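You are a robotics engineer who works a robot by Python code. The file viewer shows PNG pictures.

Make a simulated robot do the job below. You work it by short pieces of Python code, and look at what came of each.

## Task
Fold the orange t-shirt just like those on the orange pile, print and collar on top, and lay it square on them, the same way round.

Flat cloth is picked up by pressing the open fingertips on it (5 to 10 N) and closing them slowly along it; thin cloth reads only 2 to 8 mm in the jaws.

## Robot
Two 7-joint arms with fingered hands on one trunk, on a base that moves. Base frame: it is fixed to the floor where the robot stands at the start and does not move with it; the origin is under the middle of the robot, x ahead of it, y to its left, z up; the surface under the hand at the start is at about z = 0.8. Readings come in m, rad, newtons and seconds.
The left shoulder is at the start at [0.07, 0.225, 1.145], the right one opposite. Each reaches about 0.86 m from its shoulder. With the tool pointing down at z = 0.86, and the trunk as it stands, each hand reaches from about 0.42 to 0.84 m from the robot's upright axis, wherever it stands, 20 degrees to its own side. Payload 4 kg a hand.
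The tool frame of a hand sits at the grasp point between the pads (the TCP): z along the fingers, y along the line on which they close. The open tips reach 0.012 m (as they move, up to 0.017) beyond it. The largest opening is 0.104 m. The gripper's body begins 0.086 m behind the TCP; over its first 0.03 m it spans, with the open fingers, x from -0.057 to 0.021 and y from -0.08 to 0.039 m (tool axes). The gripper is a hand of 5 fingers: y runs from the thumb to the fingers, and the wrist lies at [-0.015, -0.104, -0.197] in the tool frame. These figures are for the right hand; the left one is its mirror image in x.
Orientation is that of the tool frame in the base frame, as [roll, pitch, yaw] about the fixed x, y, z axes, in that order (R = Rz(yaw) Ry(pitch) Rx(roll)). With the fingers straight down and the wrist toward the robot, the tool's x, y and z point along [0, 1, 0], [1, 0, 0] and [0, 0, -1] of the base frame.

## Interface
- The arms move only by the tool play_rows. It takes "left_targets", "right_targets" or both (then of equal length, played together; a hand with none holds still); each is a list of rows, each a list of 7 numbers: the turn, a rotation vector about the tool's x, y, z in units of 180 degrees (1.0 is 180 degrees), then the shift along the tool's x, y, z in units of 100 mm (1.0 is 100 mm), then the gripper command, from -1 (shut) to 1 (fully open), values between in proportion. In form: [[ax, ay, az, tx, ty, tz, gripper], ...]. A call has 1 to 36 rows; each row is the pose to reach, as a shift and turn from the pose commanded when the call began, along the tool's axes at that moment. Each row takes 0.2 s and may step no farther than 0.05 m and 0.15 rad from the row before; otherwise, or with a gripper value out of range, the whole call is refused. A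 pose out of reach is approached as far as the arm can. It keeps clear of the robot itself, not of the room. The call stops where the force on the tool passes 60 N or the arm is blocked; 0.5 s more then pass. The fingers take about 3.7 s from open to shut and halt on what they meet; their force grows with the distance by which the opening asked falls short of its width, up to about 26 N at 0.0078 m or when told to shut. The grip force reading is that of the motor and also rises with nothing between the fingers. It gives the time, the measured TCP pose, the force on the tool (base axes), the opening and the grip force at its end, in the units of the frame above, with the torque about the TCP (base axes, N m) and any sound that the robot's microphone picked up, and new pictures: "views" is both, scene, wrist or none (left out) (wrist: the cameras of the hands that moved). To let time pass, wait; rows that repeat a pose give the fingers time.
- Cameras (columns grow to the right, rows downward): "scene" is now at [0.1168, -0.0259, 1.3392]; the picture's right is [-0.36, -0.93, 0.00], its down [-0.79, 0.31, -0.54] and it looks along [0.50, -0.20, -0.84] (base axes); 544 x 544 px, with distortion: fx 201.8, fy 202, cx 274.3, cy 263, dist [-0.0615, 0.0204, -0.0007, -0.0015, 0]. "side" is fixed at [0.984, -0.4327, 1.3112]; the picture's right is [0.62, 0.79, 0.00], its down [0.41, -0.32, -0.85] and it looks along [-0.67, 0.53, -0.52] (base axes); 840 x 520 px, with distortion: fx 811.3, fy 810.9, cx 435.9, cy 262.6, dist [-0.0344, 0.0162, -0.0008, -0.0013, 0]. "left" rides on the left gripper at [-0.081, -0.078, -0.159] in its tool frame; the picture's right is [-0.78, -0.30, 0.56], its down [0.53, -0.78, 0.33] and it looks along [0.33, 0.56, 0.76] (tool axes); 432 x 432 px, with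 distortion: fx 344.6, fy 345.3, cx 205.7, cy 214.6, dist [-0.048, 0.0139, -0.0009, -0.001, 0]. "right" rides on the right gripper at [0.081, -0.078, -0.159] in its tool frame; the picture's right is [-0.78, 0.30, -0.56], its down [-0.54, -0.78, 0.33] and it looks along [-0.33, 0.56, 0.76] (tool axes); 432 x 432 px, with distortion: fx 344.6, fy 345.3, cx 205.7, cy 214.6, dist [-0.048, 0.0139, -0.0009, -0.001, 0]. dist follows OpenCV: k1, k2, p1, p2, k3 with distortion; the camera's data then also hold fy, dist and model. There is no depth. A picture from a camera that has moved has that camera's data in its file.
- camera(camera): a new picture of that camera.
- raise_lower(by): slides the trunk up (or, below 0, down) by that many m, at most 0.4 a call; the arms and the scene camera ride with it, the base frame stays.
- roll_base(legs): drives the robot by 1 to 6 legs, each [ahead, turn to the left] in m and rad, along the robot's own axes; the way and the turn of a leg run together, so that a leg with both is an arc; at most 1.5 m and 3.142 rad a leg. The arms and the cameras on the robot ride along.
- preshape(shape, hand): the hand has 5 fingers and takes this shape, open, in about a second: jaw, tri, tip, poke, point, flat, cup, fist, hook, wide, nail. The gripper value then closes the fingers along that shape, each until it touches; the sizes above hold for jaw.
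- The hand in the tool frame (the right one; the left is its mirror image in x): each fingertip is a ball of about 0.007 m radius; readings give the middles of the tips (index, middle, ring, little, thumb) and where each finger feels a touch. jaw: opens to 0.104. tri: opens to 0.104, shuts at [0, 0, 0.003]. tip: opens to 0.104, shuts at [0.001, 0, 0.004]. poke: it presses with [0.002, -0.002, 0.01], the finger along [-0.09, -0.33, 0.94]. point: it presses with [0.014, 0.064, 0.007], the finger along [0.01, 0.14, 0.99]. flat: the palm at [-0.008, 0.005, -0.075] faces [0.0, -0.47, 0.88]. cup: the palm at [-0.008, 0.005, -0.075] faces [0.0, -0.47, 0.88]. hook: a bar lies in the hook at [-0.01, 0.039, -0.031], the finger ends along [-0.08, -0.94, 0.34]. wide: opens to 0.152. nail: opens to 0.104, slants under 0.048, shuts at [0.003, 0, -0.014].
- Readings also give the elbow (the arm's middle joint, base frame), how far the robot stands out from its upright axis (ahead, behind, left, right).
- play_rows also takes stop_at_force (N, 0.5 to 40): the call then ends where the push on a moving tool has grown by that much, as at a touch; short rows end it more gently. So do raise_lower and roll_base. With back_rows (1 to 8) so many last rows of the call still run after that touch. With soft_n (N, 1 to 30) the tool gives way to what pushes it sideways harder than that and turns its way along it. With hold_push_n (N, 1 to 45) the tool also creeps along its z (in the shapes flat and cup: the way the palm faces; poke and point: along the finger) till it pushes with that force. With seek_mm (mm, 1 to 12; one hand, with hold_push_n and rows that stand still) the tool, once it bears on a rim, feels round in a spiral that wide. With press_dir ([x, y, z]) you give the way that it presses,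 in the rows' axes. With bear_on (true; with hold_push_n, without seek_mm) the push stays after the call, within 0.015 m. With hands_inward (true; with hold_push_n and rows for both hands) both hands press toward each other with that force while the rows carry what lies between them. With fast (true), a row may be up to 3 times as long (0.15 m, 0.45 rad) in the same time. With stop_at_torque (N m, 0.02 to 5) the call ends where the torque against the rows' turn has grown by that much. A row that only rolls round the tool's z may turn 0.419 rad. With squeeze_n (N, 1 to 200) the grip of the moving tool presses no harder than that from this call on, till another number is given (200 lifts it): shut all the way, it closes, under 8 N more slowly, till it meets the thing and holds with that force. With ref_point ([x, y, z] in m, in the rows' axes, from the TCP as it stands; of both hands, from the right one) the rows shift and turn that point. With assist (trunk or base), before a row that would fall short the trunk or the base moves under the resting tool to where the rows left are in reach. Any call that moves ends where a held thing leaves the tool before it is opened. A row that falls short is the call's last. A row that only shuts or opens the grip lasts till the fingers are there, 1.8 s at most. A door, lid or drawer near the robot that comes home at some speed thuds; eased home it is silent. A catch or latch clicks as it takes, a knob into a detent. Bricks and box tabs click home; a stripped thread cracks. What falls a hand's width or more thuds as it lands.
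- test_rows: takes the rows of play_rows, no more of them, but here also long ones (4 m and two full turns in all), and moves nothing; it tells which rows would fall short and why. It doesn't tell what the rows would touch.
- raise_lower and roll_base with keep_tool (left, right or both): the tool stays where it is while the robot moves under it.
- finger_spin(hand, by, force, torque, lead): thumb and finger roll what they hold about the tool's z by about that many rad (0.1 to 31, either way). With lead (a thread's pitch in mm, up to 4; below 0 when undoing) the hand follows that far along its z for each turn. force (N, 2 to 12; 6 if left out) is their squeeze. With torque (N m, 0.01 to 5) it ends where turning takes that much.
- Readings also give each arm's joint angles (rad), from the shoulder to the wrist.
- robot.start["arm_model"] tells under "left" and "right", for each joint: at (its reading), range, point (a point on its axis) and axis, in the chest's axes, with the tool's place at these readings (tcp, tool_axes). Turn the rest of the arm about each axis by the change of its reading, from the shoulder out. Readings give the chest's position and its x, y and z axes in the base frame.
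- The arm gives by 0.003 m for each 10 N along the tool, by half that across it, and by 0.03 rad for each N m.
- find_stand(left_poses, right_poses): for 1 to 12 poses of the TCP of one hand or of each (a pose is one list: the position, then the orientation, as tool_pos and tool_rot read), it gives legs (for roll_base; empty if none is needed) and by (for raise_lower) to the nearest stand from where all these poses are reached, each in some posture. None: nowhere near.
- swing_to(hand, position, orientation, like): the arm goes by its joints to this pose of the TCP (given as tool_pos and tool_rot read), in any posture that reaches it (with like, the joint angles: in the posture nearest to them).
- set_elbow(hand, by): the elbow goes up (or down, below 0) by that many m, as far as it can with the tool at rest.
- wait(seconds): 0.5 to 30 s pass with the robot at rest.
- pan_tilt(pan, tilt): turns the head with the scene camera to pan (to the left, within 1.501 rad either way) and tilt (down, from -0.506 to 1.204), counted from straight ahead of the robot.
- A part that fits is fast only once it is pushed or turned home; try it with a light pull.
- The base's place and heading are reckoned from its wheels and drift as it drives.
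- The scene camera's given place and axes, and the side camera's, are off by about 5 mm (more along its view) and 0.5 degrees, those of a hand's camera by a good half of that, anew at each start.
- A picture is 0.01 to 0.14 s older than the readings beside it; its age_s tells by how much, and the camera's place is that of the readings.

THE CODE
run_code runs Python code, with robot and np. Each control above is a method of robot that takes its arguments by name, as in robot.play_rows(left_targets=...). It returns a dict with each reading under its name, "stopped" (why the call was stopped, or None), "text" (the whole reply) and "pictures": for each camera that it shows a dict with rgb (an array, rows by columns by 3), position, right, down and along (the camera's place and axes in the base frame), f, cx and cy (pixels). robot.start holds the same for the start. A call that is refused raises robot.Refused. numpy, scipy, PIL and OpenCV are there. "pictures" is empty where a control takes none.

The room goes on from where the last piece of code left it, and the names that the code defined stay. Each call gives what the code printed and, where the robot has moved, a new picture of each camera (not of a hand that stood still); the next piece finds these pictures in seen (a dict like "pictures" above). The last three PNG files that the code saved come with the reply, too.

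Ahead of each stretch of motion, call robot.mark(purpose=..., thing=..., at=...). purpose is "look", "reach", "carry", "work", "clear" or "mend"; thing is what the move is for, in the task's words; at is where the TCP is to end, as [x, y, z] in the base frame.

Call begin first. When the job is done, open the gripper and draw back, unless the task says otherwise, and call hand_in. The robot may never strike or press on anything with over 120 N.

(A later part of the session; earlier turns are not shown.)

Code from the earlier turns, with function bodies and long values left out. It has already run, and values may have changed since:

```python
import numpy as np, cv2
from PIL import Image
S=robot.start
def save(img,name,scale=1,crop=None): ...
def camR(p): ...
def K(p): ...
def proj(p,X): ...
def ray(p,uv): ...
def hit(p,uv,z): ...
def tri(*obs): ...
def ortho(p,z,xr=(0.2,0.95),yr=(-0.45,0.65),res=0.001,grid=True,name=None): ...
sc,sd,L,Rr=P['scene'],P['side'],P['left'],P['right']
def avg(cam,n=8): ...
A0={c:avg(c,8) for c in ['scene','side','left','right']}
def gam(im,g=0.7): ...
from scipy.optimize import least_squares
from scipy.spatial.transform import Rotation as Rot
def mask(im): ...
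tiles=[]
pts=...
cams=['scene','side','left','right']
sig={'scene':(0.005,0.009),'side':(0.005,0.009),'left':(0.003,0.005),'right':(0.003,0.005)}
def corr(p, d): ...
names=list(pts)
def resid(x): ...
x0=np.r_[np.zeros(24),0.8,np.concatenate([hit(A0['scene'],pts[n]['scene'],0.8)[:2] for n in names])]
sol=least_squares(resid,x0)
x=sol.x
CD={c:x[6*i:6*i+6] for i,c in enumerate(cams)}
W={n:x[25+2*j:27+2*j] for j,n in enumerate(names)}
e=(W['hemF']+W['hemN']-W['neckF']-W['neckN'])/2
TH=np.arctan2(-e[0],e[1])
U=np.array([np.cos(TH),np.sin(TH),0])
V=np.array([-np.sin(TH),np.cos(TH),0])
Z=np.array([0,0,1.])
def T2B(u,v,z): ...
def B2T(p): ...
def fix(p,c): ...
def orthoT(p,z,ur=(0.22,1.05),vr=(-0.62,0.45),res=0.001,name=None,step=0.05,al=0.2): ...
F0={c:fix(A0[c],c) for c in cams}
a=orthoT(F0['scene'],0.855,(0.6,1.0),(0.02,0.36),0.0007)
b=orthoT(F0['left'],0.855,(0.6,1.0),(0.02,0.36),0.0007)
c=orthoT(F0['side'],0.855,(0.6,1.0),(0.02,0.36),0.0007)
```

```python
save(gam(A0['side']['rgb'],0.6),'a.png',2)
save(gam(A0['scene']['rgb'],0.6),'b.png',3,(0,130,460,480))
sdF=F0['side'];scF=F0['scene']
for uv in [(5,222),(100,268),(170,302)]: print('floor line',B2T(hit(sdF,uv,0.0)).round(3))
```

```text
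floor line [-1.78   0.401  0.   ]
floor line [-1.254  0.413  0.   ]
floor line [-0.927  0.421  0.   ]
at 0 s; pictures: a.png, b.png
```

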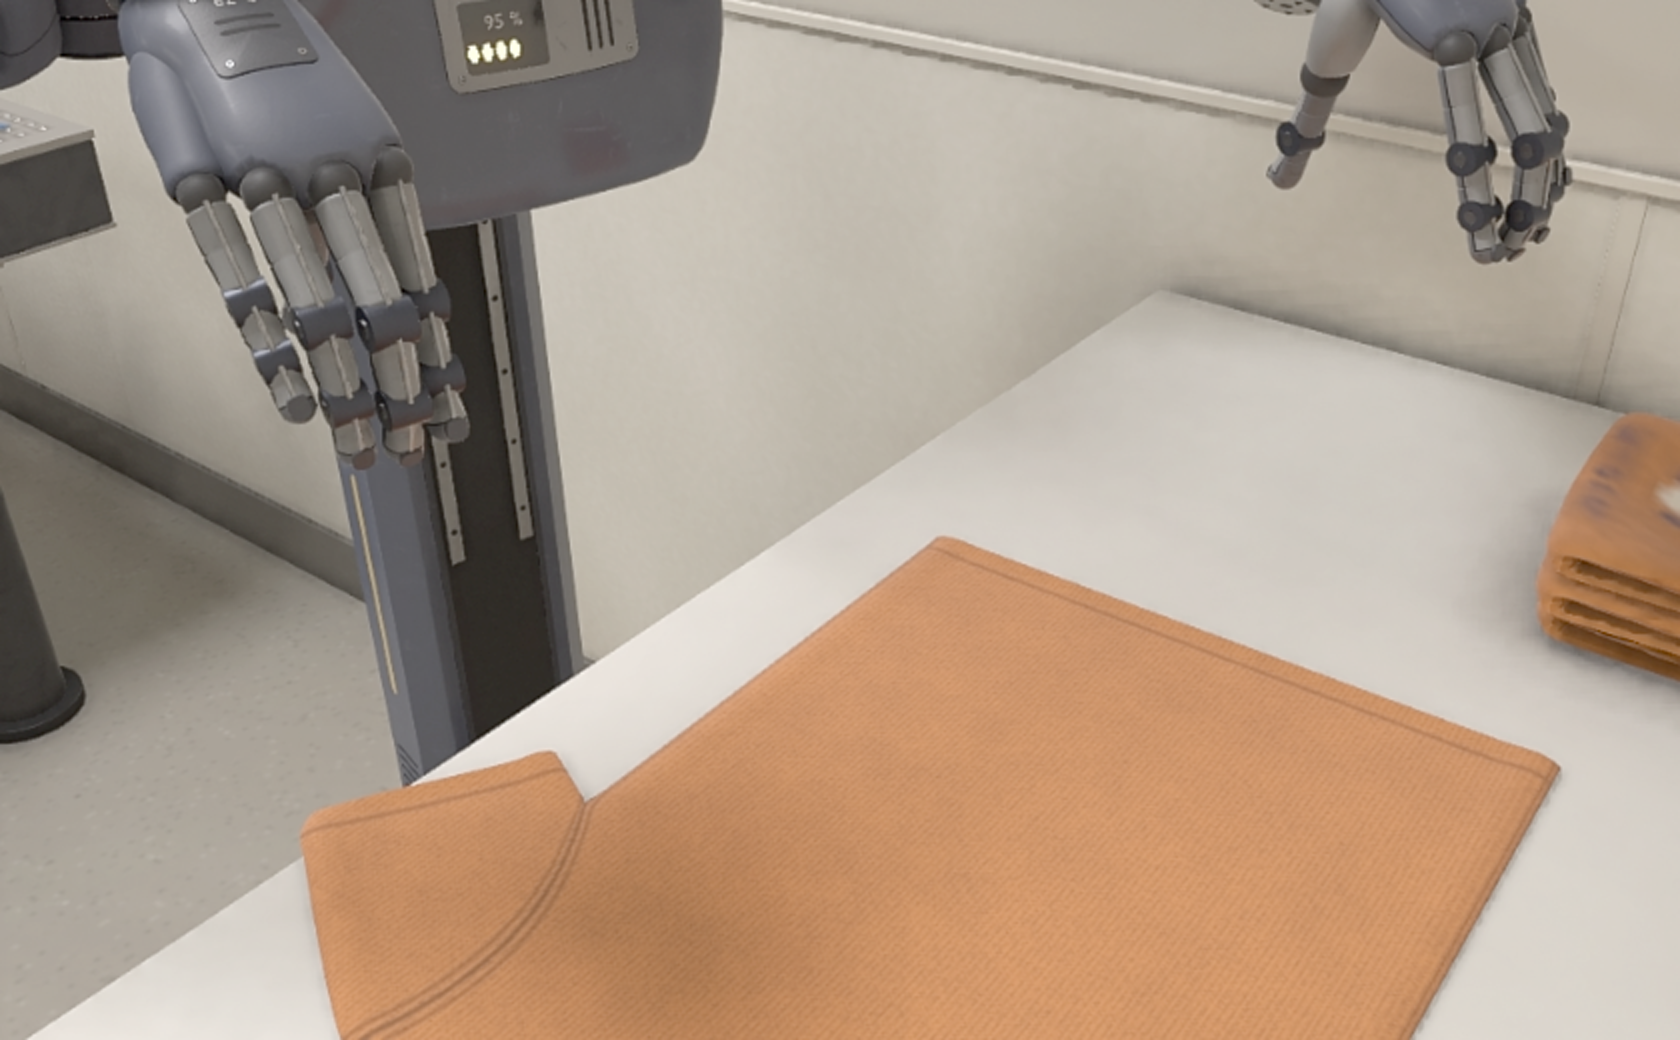

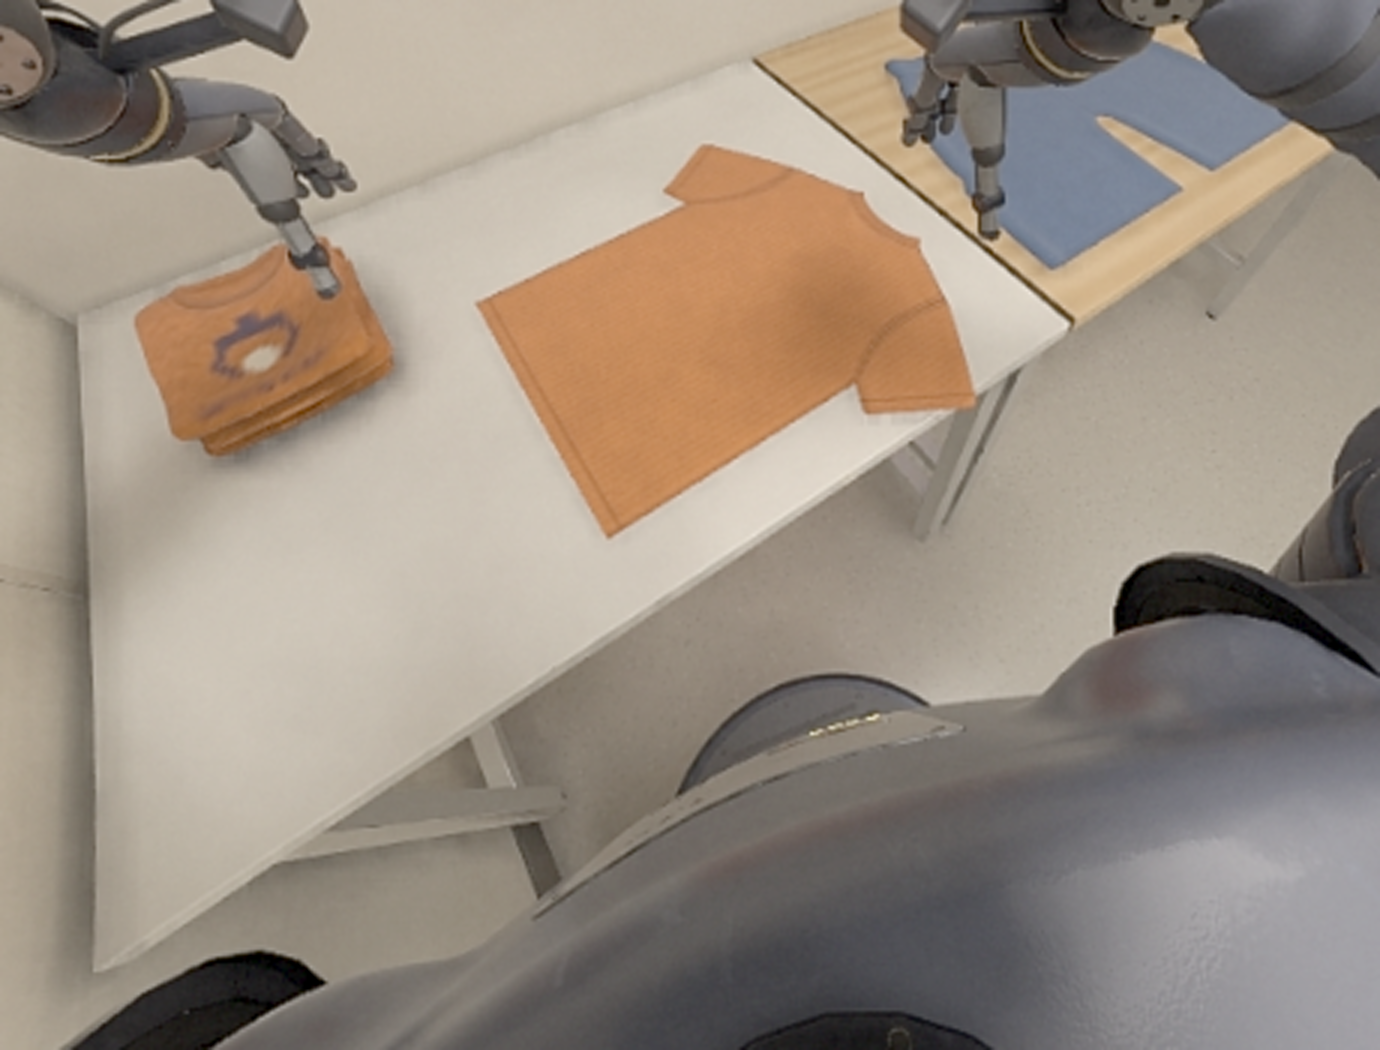

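```python
def Rz(a): return Rot.from_euler('z',a).as_matrix()
# table frame <-> robot's reckoned frame:  X_base = FR['R'] @ X_table + FR['t']
FS={'R':Rz(TH),'t':np.zeros(3)}; FR={'R':Rz(TH),'t':np.zeros(3)}
def toT(p,c):
    F=FS if c=='side' else FR
    q=corr(p,CD[c]); q['position']=F['R'].T@(q['position']-F['t'])
    for k in ('right','down','along'): q[k]=F['R'].T@q[k]
    return q
def Rdown(a,tilt=(0,0,0)):
    a=np.radians(a); y=np.array([np.cos(a),np.sin(a),0]); z=np.array([0,0,-1.]); x=np.cross(y,z)
    return Rot.from_rotvec(np.radians(tilt)).as_matrix()@np.stack([x,y,z],1)
last=dict(S)
def poseT(h,r=None,F=None):
    r=r or last; F=F or FR
    return F['R'].T@(np.array(r[h+'_tool_pos'])-F['t']), F['R'].T@Rot.from_euler('xyz',r[h+'_tool_rot']).as_matrix()
def g_of(w): return float(np.clip(2*w/0.104-1,-1,1))
def mkrows(p0,R0,seq):
    return [list(Rot.from_matrix(R0.T@R).as_rotvec()/np.pi)+list(R0.T@(np.array(p)-p0)/0.1)+[g_of(w)] for p,R,w in seq]
def virt(stand):
    # frame as if the robot stood at stand=(u,v,heading) (for reach tests only)
    x,y,h=last['robot x, y, heading']; R=Rz(h-np.radians(stand[2]))
    return {'R':R,'t':np.array([x,y,0])-R@np.array([stand[0],stand[1],-(stand[3] if len(stand)>3 else 0)*-1])}
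def test(Ls,Rs,F=None):
    kw={}
    if Ls: kw['left_targets']=mkrows(*poseT('left',F=F),Ls)
    if Rs: kw['right_targets']=mkrows(*poseT('right',F=F),Rs)
    try: return robot.test_rows(**kw)['text']
    except robot.Refused as e: return 'REFUSED '+str(e)
T0={c:toT(A0[c],c) for c in cams}
print('post',hit(T0['side'],(20,355),0).round(2))
print('legs',hit(T0['scene'],(307,309),0).round(2),hit(T0['scene'],(187,397),0).round(2),'base front',hit(T0['scene'],(272,355),0.25).round(2))
F=virt((0.14,-0.19,0))
Ls=[([0.705,-0.04,0.815],Rdown(40),.04),([0.66,-0.04,0.86],Rdown(40,(0,-20,0)),0),([0.61,-0.04,0.83],Rdown(40,(0,-45,0)),0)]
Rs=[([0.805,-0.373,0.815],Rdown(-12),.04),([0.66,-0.37,0.95],Rdown(-12,(0,-20,0)),0),([0.53,-0.37,0.835],Rdown(-12,(0,-35,0)),0)]
print(Rdown(0,(0,-45,0))[:,2])
print(test(Ls,Rs,F))
F=virt((0.03,-0.19,0,0.08))
Ls=[([0.412,-0.038,0.815],Rdown(-45),.04),([0.46,-0.04,0.86],Rdown(-45,(0,20,0)),0),([0.51,-0.04,0.83],Rdown(-45,(0,40,0)),0)]
Rs=[([0.335,-0.37,0.815],Rdown(12),.04),([0.46,-0.37,0.95],Rdown(12,(0,10,0)),0),([0.58,-0.37,0.835],Rdown(12,(0,30,0)),0)]
print(test(Ls,Rs,F))
```

```text
post [-1.05  0.03  0.  ]
legs [ 0.35 -0.52  0.  ] [0.36 0.37 0.  ] base front [ 0.23 -0.13  0.25]
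[ 0.70710678  0.         -0.70710678]
every row is in reach
left fingertips at the last pose, as now bent (base frame): [[0.505, 0.18, 0.862], [0.499, 0.194, 0.854], [0.489, 0.207, 0.85], [0.467, 0.217, 0.855], [0.438, 0.109, 0.797]]
right fingertips at the last pose, as now bent (base frame): [[0.437, -0.189, 0.866], [0.435, -0.206, 0.864], [0.43, -0.222, 0.865], [0.415, -0.236, 0.878], [0.342, -0.17, 0.8]]
right hand would fall short: row 1, 2 (row 1: joint 4 at its end (1 is at the shoulder); short by 0.262 m and 0.14 rad; another posture of the arm reaches the last pose; with assist the robot looks for a place from which the rows are in reach)
left fingertips at the last pose, as now bent (base frame): [[0.505, 0.102, 0.724], [0.514, 0.113, 0.715], [0.526, 0.125, 0.71], [0.545, 0.137, 0.719], [0.446, 0.189, 0.776]]
right fingertips at the last pose, as now bent (base frame): [[0.595, -0.165, 0.725], [0.598, -0.182, 0.722], [0.603, -0.198, 0.723], [0.613, -0.213, 0.739], [0.497, -0.195, 0.782]]
at 0 s; pictures: scene, side
```

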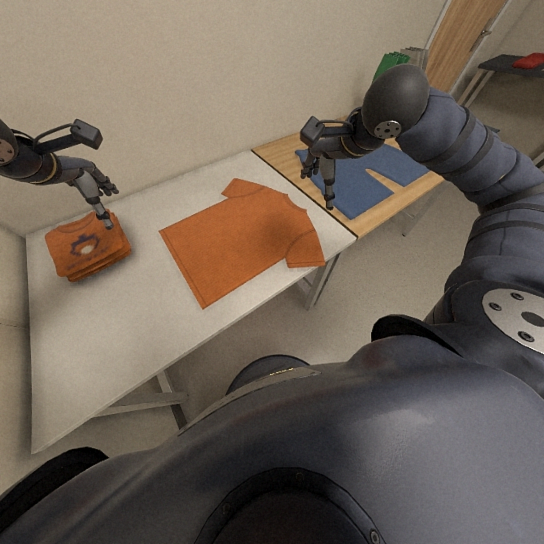

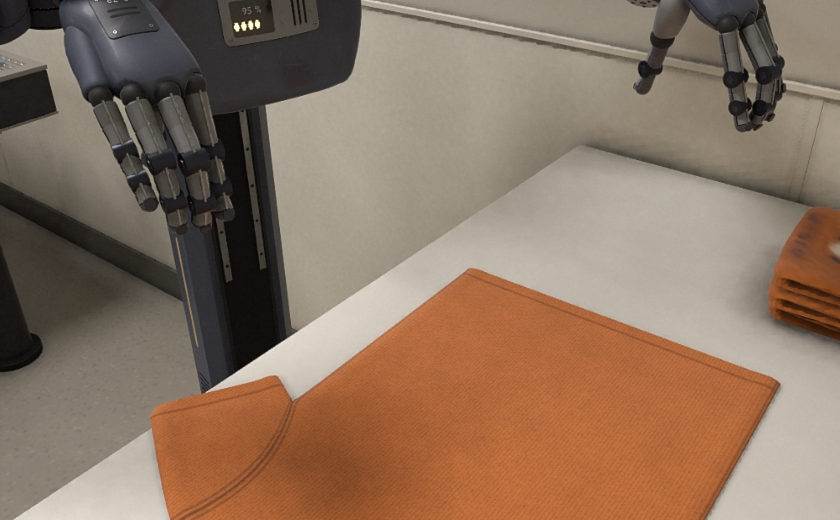

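```python
def short(t): return ' | '.join(l for l in t.split('\n') if 'fingertips' not in l)[:420]
Ls=[([0.412,-0.038,0.815],Rdown(-45),.04),([0.46,-0.04,0.86],Rdown(-45,(0,20,0)),0),([0.51,-0.04,0.83],Rdown(-45,(0,40,0)),0)]
Rs=[([0.335,-0.37,0.815],Rdown(12),.04),([0.46,-0.37,0.95],Rdown(12,(0,10,0)),0),([0.58,-0.37,0.835],Rdown(12,(0,30,0)),0)]
for st in [(-0.03,-0.19,0,0),(-0.06,-0.19,0,0),(-0.09,-0.19,0,0),(-0.12,-0.19,0,0),(-0.03,-0.19,0,0.1),(-0.06,-0.19,0,0.1),(0.0,-0.19,0,0.15)]:
    print(st,short(test(Ls,Rs,virt(st))))
```

```text
(-0.03, -0.19, 0, 0) right hand would fall short: row 1 (row 1: joint 4 at its end (1 is at the shoulder); short by 0.14 m and 0.122 rad; another posture of the arm reaches the last pose; with assist the robot looks for a place from which the rows are in reach)
(-0.06, -0.19, 0, 0) every row is in reach
(-0.09, -0.19, 0, 0) every row is in reach
(-0.12, -0.19, 0, 0) left hand would fall short: row 3 (row 3: the arm is stretched; short by 0.004 m and 0.017 rad; the last pose is in reach with the trunk moved by -0.05 m; with assist the robot looks for a place from which the rows are in reach) | right hand would fall short: row 3 (row 3: the arm is stretched; short by 0.005 m and 0.017 rad; the last pose is in reach with the trunk moved by -0.05 m; with assist the robot looks for a
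(-0.03, -0.19, 0, 0.1) every row is in reach
(-0.06, -0.19, 0, 0.1) every row is in reach
(0.0, -0.19, 0, 0.15) right hand would fall short: row 1 (row 1: joint 4 at its end (1 is at the shoulder); short by 0.271 m and 0.14 rad; another posture of the arm reaches the last pose; with assist the robot looks for a place from which the rows are in reach)
at 0 s; pictures: scene, side
```

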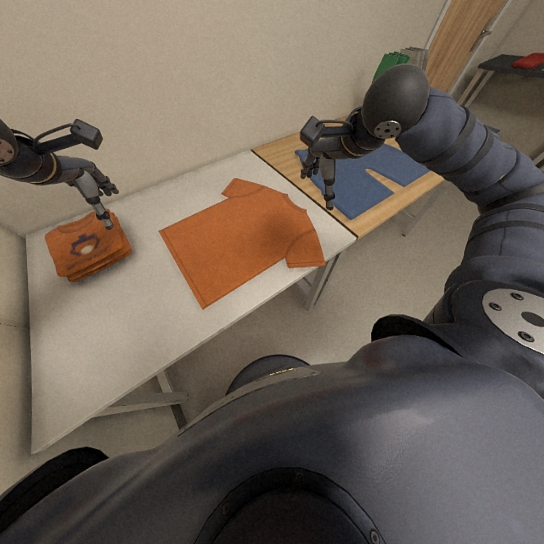

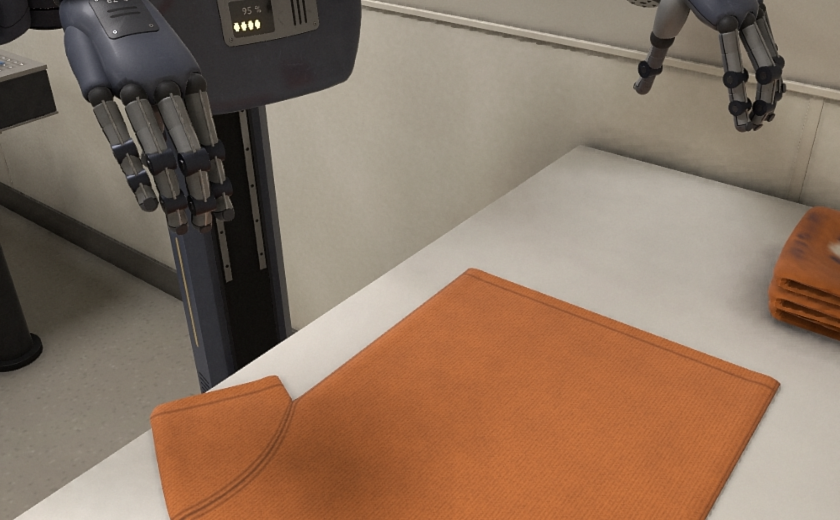

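```python
def upd(r):
    global last
    last=r; return r
def standT():
    x,y,h=last['robot x, y, heading']; p=FR['R'].T@(np.array([x,y,0])-FR['t'])
    return np.array([p[0],p[1],np.degrees(h-np.arctan2(FR['R'][1,0],FR['R'][0,0]))])
def baseof(p): return [float(a) for a in (FR['R']@np.array(p)+FR['t']).round(3)]
def legs_to(u,v,hd):
    s=standT(); d=np.array([u,v])-s[:2]; a=np.arctan2(d[1],d[0])
    return [[0,float(a-np.radians(s[2]))],[float(np.linalg.norm(d)),0],[0,float(np.radians(hd)-a)]]
lg=legs_to(0.14,-0.19,0); print(lg)
robot.mark(purpose='reach',thing='orange t-shirt',at=baseof([0.805,-0.373,0.815]))
r=upd(robot.roll_base(legs=lg)); print(r['text']); print(standT())
```

```text
[[0, -0.6491870639667732], [0.23652624576678621, 0], [0, 0.9282078281142355]]
time_s: 6.0
left_tool_pos: [0.6793, 0.2149, 1.0442]
left_tool_rot: [-3.14, 0.0, 1.861]
left_wrist_force: [0.3, 2.3, -1.0]
left_torque: [-0.29, -0.01, -0.01]
left_grip_width: 0.1037
left_grasp_force: 0.0
left_shape: jaw
left_fingertips: [[-0.0065, 0.0576, 0.0029], [0.0117, 0.0589, 0.0039], [0.0275, 0.0599, -0.0003], [0.0429, 0.0574, -0.019], [-0.0004, -0.0595, 0.002]]
left_joint angles: [1.316, 0.773, -0.922, 1.902, 0.984, -1.698, 0.885]
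left_elbow: [0.366, 0.376, 1.094]
right_tool_pos: [0.6893, -0.2514, 1.0506]
right_tool_rot: [3.14, 0.0, 1.861]
right_wrist_force: [1.0, 0.3, 1.3]
right_torque: [0.06, 0.05, 0.13]
right_grip_width: 0.1037
right_grasp_force: 0.1
right_shape: jaw
right_fingertips: [[0.006, 0.058, 0.0027], [-0.0107, 0.0595, 0.004], [-0.0282, 0.0585, 0.0003], [-0.0432, 0.0568, -0.0186], [0.0, -0.0595, 0.0018]]
right_joint angles: [1.304, 1.145, -0.853, 2.328, 1.225, -1.693, 1.031]
right_elbow: [0.55, -0.574, 1.118]
trunk travel left (down, up): [-0.64, 0.3]
robot x, y, heading: [0.1925, -0.1345, 0.287]
stands out: [0.64, 0.27, 0.52, 0.59]
chest position: [0.1933, -0.1388, 1.1446]
chest axes: [[0.9587, 0.2844, -0.0002], [-0.2844, 0.9587, 0.0003], [0.0003, -0.0002, 1.0]]
head pan, tilt: [-0.372, 1.002]
[ 0.14855822 -0.18187071  0.62906388]
at 6 s; pictures: scene, right, left, side
```

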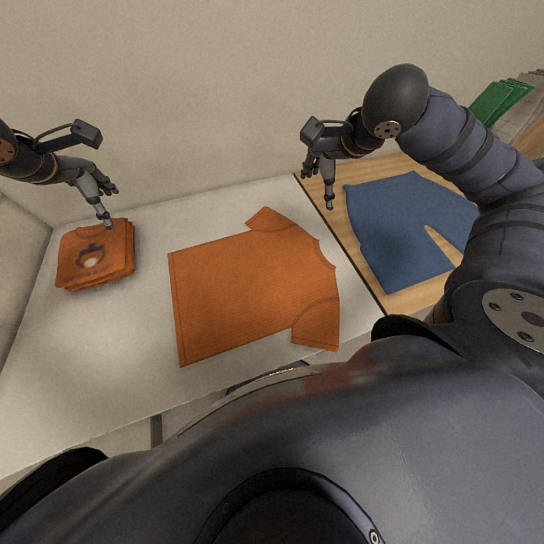

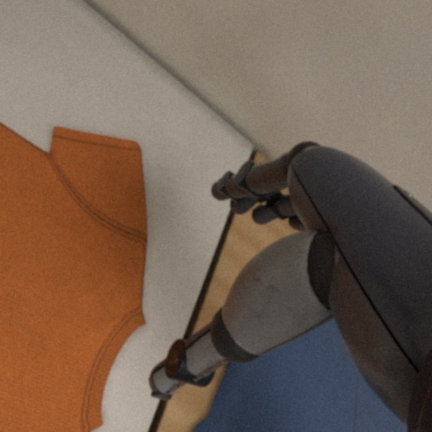

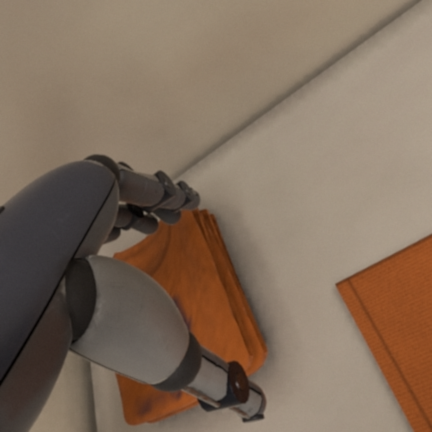

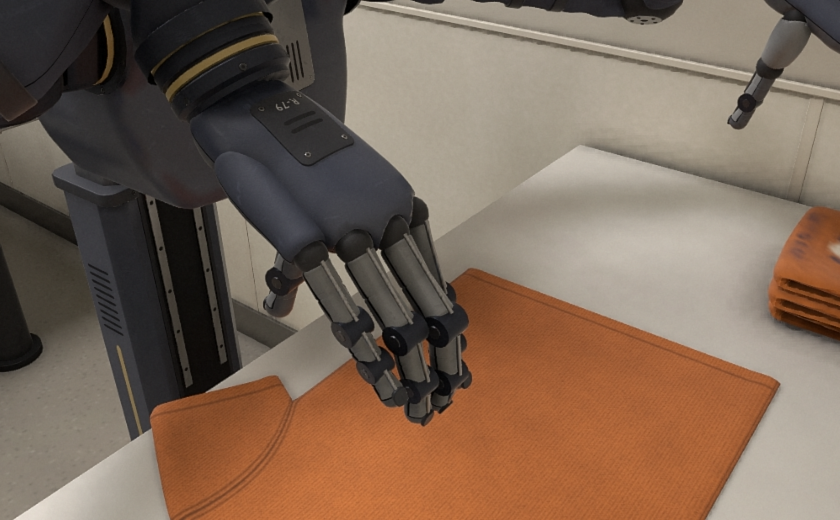

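```python
A1={c:avg(c,6) for c in cams}
WT={n:B2T(W[n])[:2] for n in W}
def topview(p,z,ur=(0.22,1.05),vr=(-0.62,0.45),res=0.001,name=None,step=0.05,al=0.18,marks=(),g=1.0):
    us=np.arange(ur[1],ur[0],-res); vs=np.arange(vr[1],vr[0],-res)
    Vv,Uu=np.meshgrid(vs,us)
    uv=proj(p,np.stack([Uu.ravel(),Vv.ravel(),np.full(Uu.size,z)],1)).astype(np.float32)
    im=np.ascontiguousarray(cv2.remap(gam(p['rgb'],g),uv[:,0].reshape(Uu.shape),uv[:,1].reshape(Uu.shape),cv2.INTER_CUBIC))
    if step:
        ov=im.copy()
        for gg in np.arange(np.ceil(ur[0]/step)*step,ur[1],step):
            r=int(round((ur[1]-gg)/res)); cv2.line(ov,(0,r),(im.shape[1],r),(0,255,255),1)
            for q in (im,ov): cv2.putText(q,'%.2f'%gg,(2,r-2),0,0.4,(0,0,255),1)
        for gg in np.arange(np.ceil(vr[0]/step)*step,vr[1],step):
            c=int(round((vr[1]-gg)/res)); cv2.line(ov,(c,0),(c,im.shape[0]),(0,255,255),1)
            for q in (im,ov): cv2.putText(q,'%.2f'%gg,(c+2,12),0,0.4,(0,0,255),1)
        im=cv2.addWeighted(im,1-al,ov,al,0)
    for m in marks: cv2.drawMarker(im,(int(round((vr[1]-m[1])/res)),int(round((ur[1]-m[0])/res))),(0,255,0),cv2.MARKER_CROSS,9,1)
    if name: Image.fromarray(im).save(name)
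    return im
def tilesof(A,pts,name='a.png',h=10,s=8):
    tiles=[]
    for n,o in pts.items():
        for c,uv in o.items():
            t=cv2.getRectSubPix(A[c]['rgb'],(2*h+1,2*h+1),(float(uv[0]),float(uv[1])))
            t=cv2.resize(t,None,fx=s,fy=s,interpolation=cv2.INTER_CUBIC); m=(2*h+1)*s//2
            cv2.drawMarker(t,(m,m),(0,255,0),cv2.MARKER_CROSS,10,1); cv2.putText(t,n+' '+c,(2,12),0,0.45,(0,0,255),1)
            tiles.append(t)
    while len(tiles)%7: tiles.append(np.zeros_like(tiles[0]))
    Image.fromarray(np.vstack([np.hstack(tiles[i:i+7]) for i in range(0,len(tiles),7)])).save(name)
pts1={'hemF':{'scene':(167.3,253),'left':(335,284)},'hemN':{'scene':(180.5,366.5)},'slNl':{'scene':(292,342.5)},'slNu':{'scene':(338,351.5)},
'slFl':{'scene':(246,222),'right':(53,126)},'slFu':{'scene':(265.5,205.5),'right':(140,142)},'neckF':{'scene':(319,240),'right':(146,323)},'neckN':{'scene':(336,267),'right':(104,424)},'tabFR':{'scene':(293,173.5),'right':(253,150)}}
tilesof(A1,pts1)
T1={c:toT(A1[c],c) for c in cams}
topview(T1['scene'],0.804,name='b.png',marks=WT.values())
```

```text
at 6 s; pictures: a.png, b.png
```

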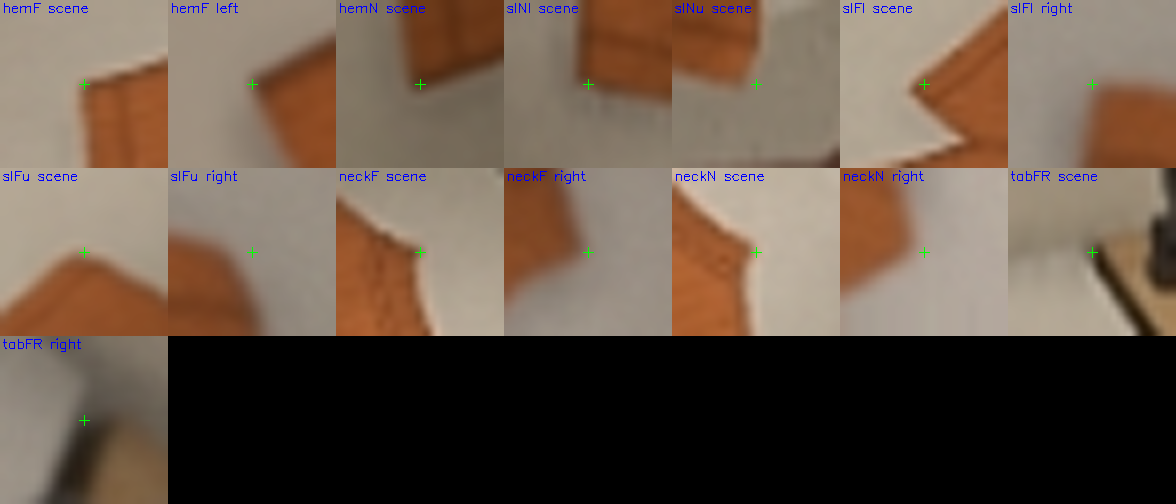

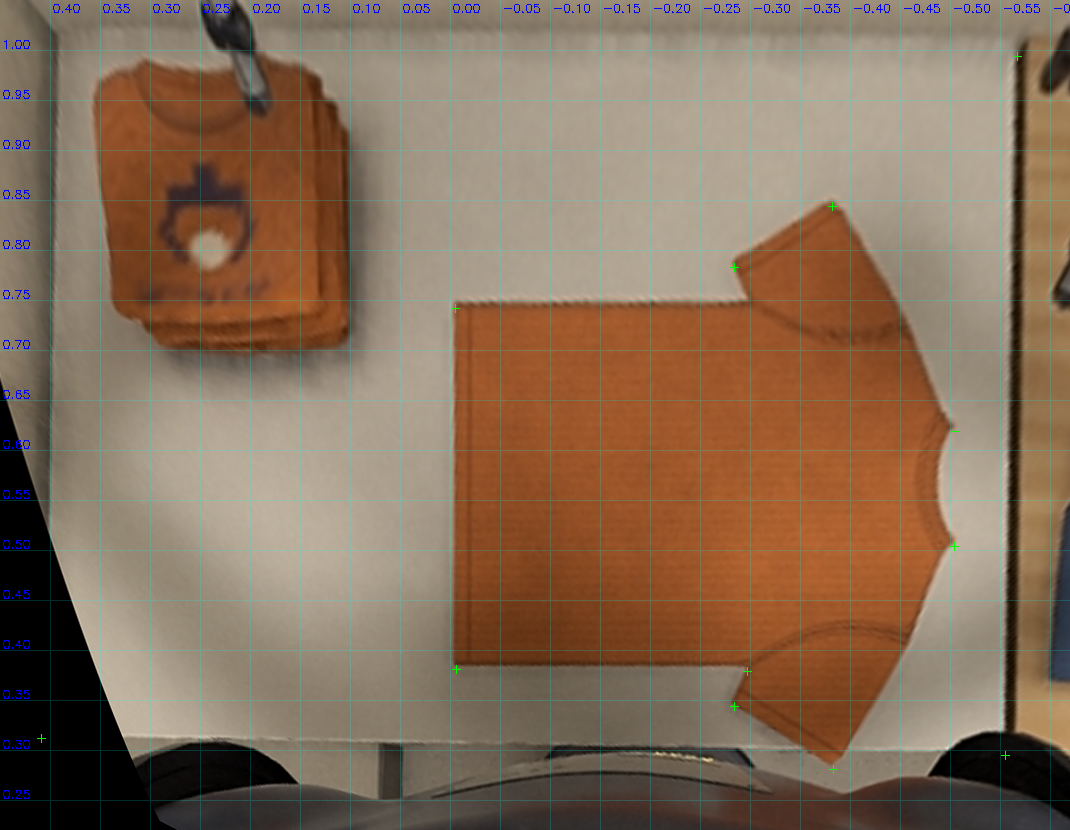

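```python
pts1={'hemF':{'scene':(166.8,253.5),'left':(335,284.3)},'hemN':{'scene':(180,367.5)},'slNl':{'scene':(291.5,343.5)},'slNu':{'scene':(336.7,352)},
'slFl':{'scene':(244.3,222.7),'right':(53.2,126)},'slFu':{'scene':(265.3,205.3),'right':(137,141.7)},'neckF':{'scene':(318.8,240),'right':(145.5,323.3)},'neckN':{'scene':(336,266),'right':(103,424)}}
src=[];dst=[]
for n,o in pts1.items():
    for c,uv in o.items():
        X=hit(T1[c],uv,0.8045)[:2]; print(n,c,(X-WT[n]).round(4)); src.append(WT[n]); dst.append(X)
def reregister(src,dst):
    src=np.array(src);dst=np.array(dst); a=src-src.mean(0); b=dst-dst.mean(0)
    ang=np.arctan2((a[:,0]*b[:,1]-a[:,1]*b[:,0]).sum(),(a*b).sum()); R=Rz(ang)
    t=np.r_[dst.mean(0),0]-R@np.r_[src.mean(0),0]
    FR['t']=FR['R']@t+FR['t']; FR['R']=FR['R']@R; print('drift',np.degrees(ang).round(2),(dst.mean(0)-src.mean(0)).round(4))
reregister(src,dst)
from scipy.interpolate import CubicSpline, PchipInterpolator
from scipy.spatial.transform import Slerp
def path(keys,n,ease=True):
    # keys: list of (t in 0..1, pos, R, width); returns n poses after the first
    ts=np.array([k[0] for k in keys]); s=np.arange(1,n+1)/n
    if ease: s=0.35*s+0.65*(0.5-0.5*np.cos(np.pi*s))
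    s=np.clip(s,0,1)
    Pp=PchipInterpolator(ts,np.array([k[1] for k in keys],float))(s)
    Rs_=Slerp(ts,Rot.from_matrix([k[2] for k in keys]))(s).as_matrix()
    ws=np.interp(s,ts,[k[3] for k in keys])
    return list(zip(Pp,Rs_,ws))
def state(r=None):
    r=r or last
    for h in ('left','right'):
        p,R=poseT(h,r); el=FR['R'].T@(np.array(r[h+'_elbow'])-FR['t'])
        print(h,'tcp',p.round(4),'a',np.degrees(np.arctan2(R[1,1],R[0,1])).round(1),'z',R[:,2].round(2),'w',r[h+'_grip_width'],'grip',r[h+'_grasp_force'],'F',r[h+'_wrist_force'],'elbow',el.round(2),'q',r[h+'_joint angles'])
    print('stopped',r['stopped'],'chest',r['chest position'])
def tips(h,r=None):
    r=r or last; p,R=poseT(h,r); return p+np.array(r[h+'_fingertips'])@R.T
CMD={}
def play(Ls=None,Rs=None,use_cmd=False,**kw):
    for h,s in (('left',Ls),('right',Rs)):
        if s: kw[h+'_targets']=mkrows(*(CMD[h] if use_cmd else poseT(h)),s)
    r=upd(robot.play_rows(**kw))
    for h,s in (('left',Ls),('right',Rs)):
        if s: CMD[h]=(np.array(s[-1][0],float),s[-1][1])
    state(); return r
def dirv(a): return np.array([np.cos(np.radians(a)),np.sin(np.radians(a)),0])
W0=0.042; half=(W0+0.015)/2
aL,aR=42,-12
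gL=np.r_[WT['hemF'],0]-dirv(aL)*(0.016+half); gR=np.r_[WT['slFu'],0]-dirv(aR)*(0.016+half)
gL+=-0.0025*Rdown(aL)[:,0]; gR+=0.0025*Rdown(aR)[:,0]
print(gL,gR)
pl,Rl=poseT('left'); pr,Rr_=poseT('right')
Ls=path([(0,pl,Rl,0.104),(0.8,gL+[0,0,0.87],Rdown(aL),W0),(1,gL+[0,0,0.832],Rdown(aL),W0)],15)
Rs=path([(0,pr,Rr_,0.104),(0.8,gR+[0,0,0.87],Rdown(aR),W0),(1,gR+[0,0,0.832],Rdown(aR),W0)],15)
print(short(test(Ls,Rs)))
robot.mark(purpose='reach',thing='orange t-shirt, far hem corner and far sleeve',at=baseof(gR+[0,0,0.815]))
r=play(Ls,Rs); print(tips('left').round(4),tips('right').round(4)); print(r['left_fingertips'])
```

```text
hemF scene [0.0035 0.0018]
hemF left [0.0024 0.0007]
hemN scene [0.0041 0.0014]
slNl scene [-0.0001  0.0019]
slNu scene [0.0032 0.0016]
slFl scene [0.0063 0.0014]
slFl right [0.0034 0.0026]
slFu scene [ 0.0057 -0.0031]
slFu right [0.0034 0.0014]
neckF scene [0.0043 0.0026]
neckF right [0.0046 0.0001]
neckN scene [ 0.0056 -0.0012]
neckN right [ 0.0056 -0.0006]
drift 0.06 [0.004  0.0008]
[ 0.7109957  -0.03710444  0.        ] [ 0.80097561 -0.37015755  0.        ]
every row is in reach
left tcp [ 0.7108 -0.0371  0.832 ] a 42.0 z [-0.  0. -1.] w 0.0418 grip 0.1 F [-0.2, 1.1, 0.1] elbow [0.47 0.17 0.99] q [1.009, 0.461, -1.197, 1.719, 0.438, -1.864, 1.695]
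right tcp [ 0.801  -0.3705  0.8323] a -12.1 z [-0.  0. -1.] w 0.0403 grip 0.1 F [0.7, 0.5, 0.5] elbow [ 0.47 -0.58  1.02] q [1.08, 0.599, -1.183, 1.503, 0.6, -1.309, 1.094]
stopped None chest [0.1933, -0.1385, 1.1454]
[[ 0.7355 -0.0226  0.8281]
 [ 0.7244 -0.0105  0.8276]
 [ 0.7139  0.0025  0.8323]
 [ 0.7058  0.0141  0.8433]
 [ 0.6891 -0.0559  0.8292]] [[ 0.8299 -0.3707  0.8285]
 [ 0.8263 -0.3871  0.8288]
 [ 0.8236 -0.4034  0.8324]
 [ 0.8226 -0.4185  0.8448]
 [ 0.7737 -0.3645  0.8299]]
[[-0.0058, 0.0281, 0.0039], [0.0106, 0.0279, 0.0044], [0.0273, 0.0288, -0.0002], [0.0414, 0.0306, -0.0112], [0.0005, -0.0287, 0.0028]]
at 9 s; pictures: scene, right, left, side
```

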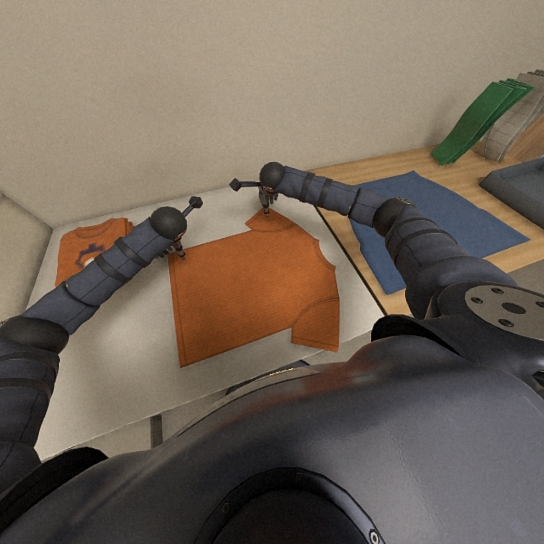

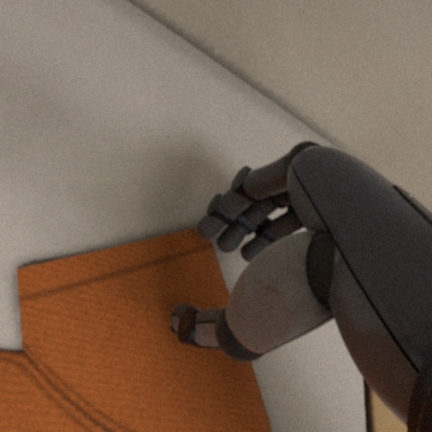

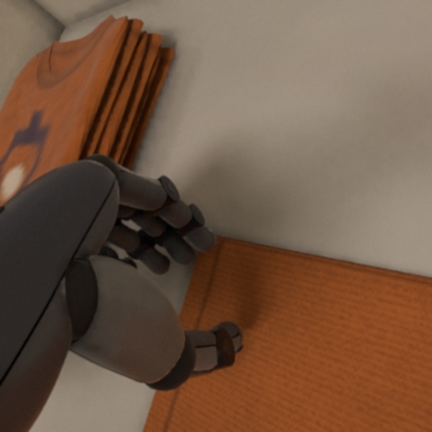

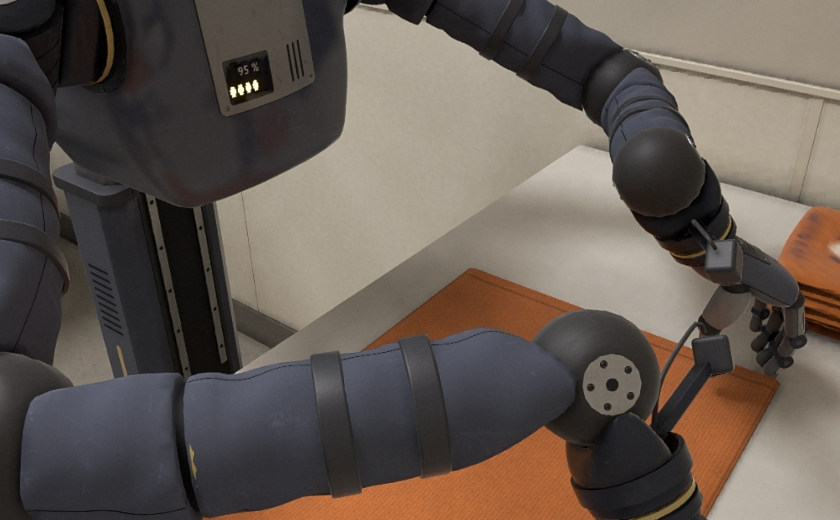

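```python
A2={c:avg(c,5) for c in cams}; T2={c:toT(A2[c],c) for c in cams}
a=topview(T2['left'],0.8045,(0.64,0.80),(-0.12,0.04),0.0003,step=0.02,marks=list(tips('left'))+[WT['hemF']])
b=topview(T2['right'],0.8045,(0.72,0.88),(-0.44,-0.28),0.0003,step=0.02,marks=list(tips('right'))+[WT['slFu']])
Image.fromarray(np.hstack([a[:530],b[:530]])).save('a.png')
save(gam(A2['left']['rgb']),'b.png',5,(0,0,200,220))
```

```text
at 9 s; pictures: a.png, b.png
```

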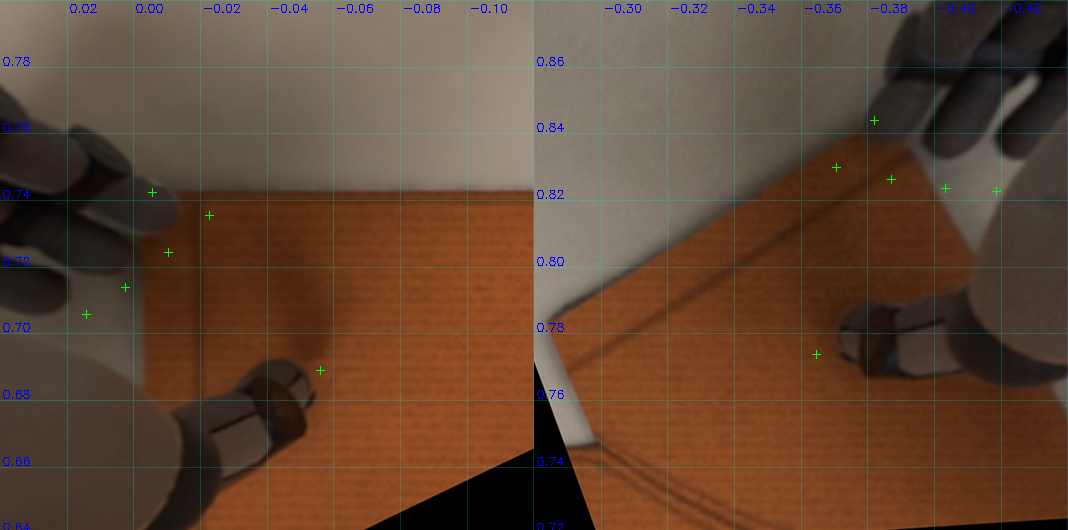

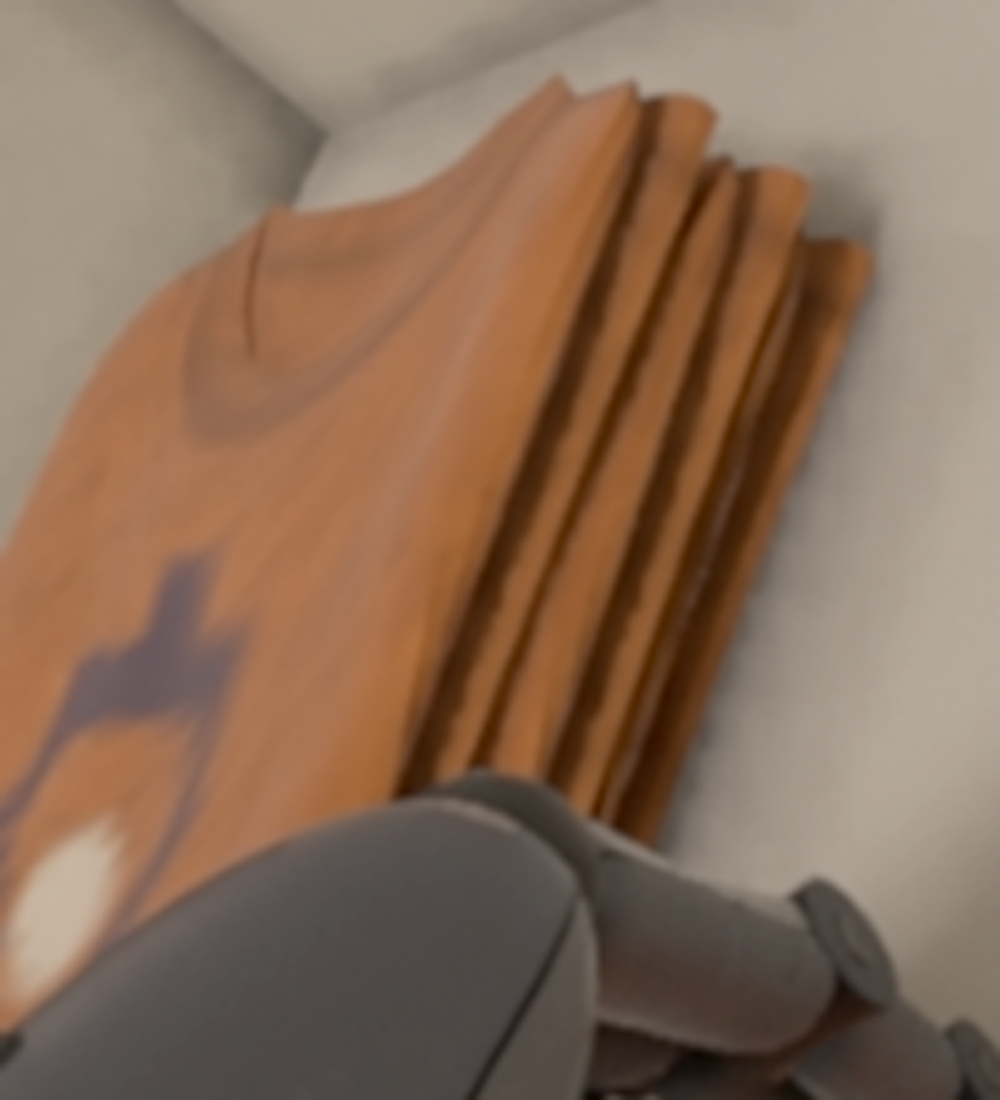

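```python
def rel(dz=0,dy=0,w=0,rx=0): return [rx/180,0,0,0,dy/0.1,dz/0.1,g_of(w)]
rows=[rel(0.006,0,W0,0.6),rel(0.011,0,W0,1.2)]+[rel(0.012,0,W0,1.2)]*7
print(Rot.from_rotvec([np.radians(1.2),0,0]).apply([0,-0.028,0]))
rows=[rel(0.006,0,W0,-0.6),rel(0.011,0,W0,-1.2)]+[rel(0.012,0,W0,-1.2)]*7
r=upd(robot.play_rows(left_targets=rows,right_targets=rows,hold_push_n=7)); print(r['text']); state()
print(tips('left').round(4),tips('right').round(4))
```

```text
[ 0.         -0.02799386 -0.00058639]
time_s: 11.7
left_tool_pos: [0.6972, 0.1591, 0.8131]
left_tool_rot: [3.122, 0.007, 2.581]
left_wrist_force: [-1.1, 1.4, 7.9]
left_mean force: [-1.17, 1.55, 6.75]
left_torque: [-0.25, -0.03, -0.07]
left_grip_width: 0.0418
left_grasp_force: 0.1
left_shape: jaw
left_fingertips: [[-0.0058, 0.0281, 0.0039], [0.0106, 0.0279, 0.0044], [0.0273, 0.0288, -0.0002], [0.0414, 0.0306, -0.0112], [0.0005, -0.0287, 0.0028]]
left_joint angles: [0.976, 0.456, -1.218, 1.7, 0.391, -1.826, 1.714]
left_elbow: [0.406, 0.293, 0.981]
right_tool_pos: [0.8753, -0.1359, 0.8137]
right_tool_rot: [3.122, 0.0, 1.635]
right_wrist_force: [1.6, -0.2, 6.1]
right_mean force: [1.4, -0.23, 6.49]
right_torque: [0.01, 0.16, 0.31]
right_grip_width: 0.0433
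right_grasp_force: 0.0
right_shape: jaw
right_fingertips: [[0.0058, 0.0274, 0.0023], [-0.0109, 0.0282, 0.0035], [-0.0274, 0.029, -0.0001], [-0.0424, 0.0311, -0.0125], [0.0, -0.0284, 0.0034]]
right_joint angles: [1.045, 0.59, -1.194, 1.487, 0.55, -1.269, 1.115]
right_elbow: [0.611, -0.425, 1.009]
left joints allow a turn about the tool's z of: [4.363, -1.396]
right joints allow a turn about the tool's z of: [1.745, -1.92]
trunk travel left (down, up): [-0.64, 0.3]
robot x, y, heading: [0.1925, -0.1345, 0.287]
stands out: [0.72, 0.27, 0.43, 0.47]
chest position: [0.1918, -0.1391, 1.1455]
chest axes: [[0.9589, 0.2837, 0.0013], [-0.2837, 0.9589, 0.0001], [-0.0012, -0.0005, 1.0]]
head pan, tilt: [-0.372, 1.002]
left tcp [ 0.7105 -0.0378  0.8131] a 42.0 z [ 0.02  0.01 -1.  ] w 0.0418 grip 0.1 F [-1.1, 1.4, 7.9] elbow [0.47 0.17 0.98] q [0.976, 0.456, -1.218, 1.7, 0.391, -1.826, 1.714]
right tcp [ 0.8011 -0.3703  0.8137] a -12.2 z [ 0.02 -0.   -1.  ] w 0.0433 grip 0.0 F [1.6, -0.2, 6.1] elbow [ 0.47 -0.58  1.01] q [1.045, 0.59, -1.194, 1.487, 0.55, -1.269, 1.115]
stopped None chest [0.1918, -0.1391, 1.1455]
[[ 0.7353 -0.0233  0.8098]
 [ 0.7242 -0.0113  0.8092]
 [ 0.7136  0.0017  0.8137]
 [ 0.7053  0.0133  0.8246]
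 [ 0.6889 -0.0567  0.8097]] [[ 0.8291 -0.3704  0.8119]
 [ 0.8264 -0.3869  0.8108]
 [ 0.8236 -0.4032  0.8144]
 [ 0.8223 -0.4183  0.8268]
 [ 0.7734 -0.3643  0.8097]]
at 12 s; pictures: scene, right, left, side
```

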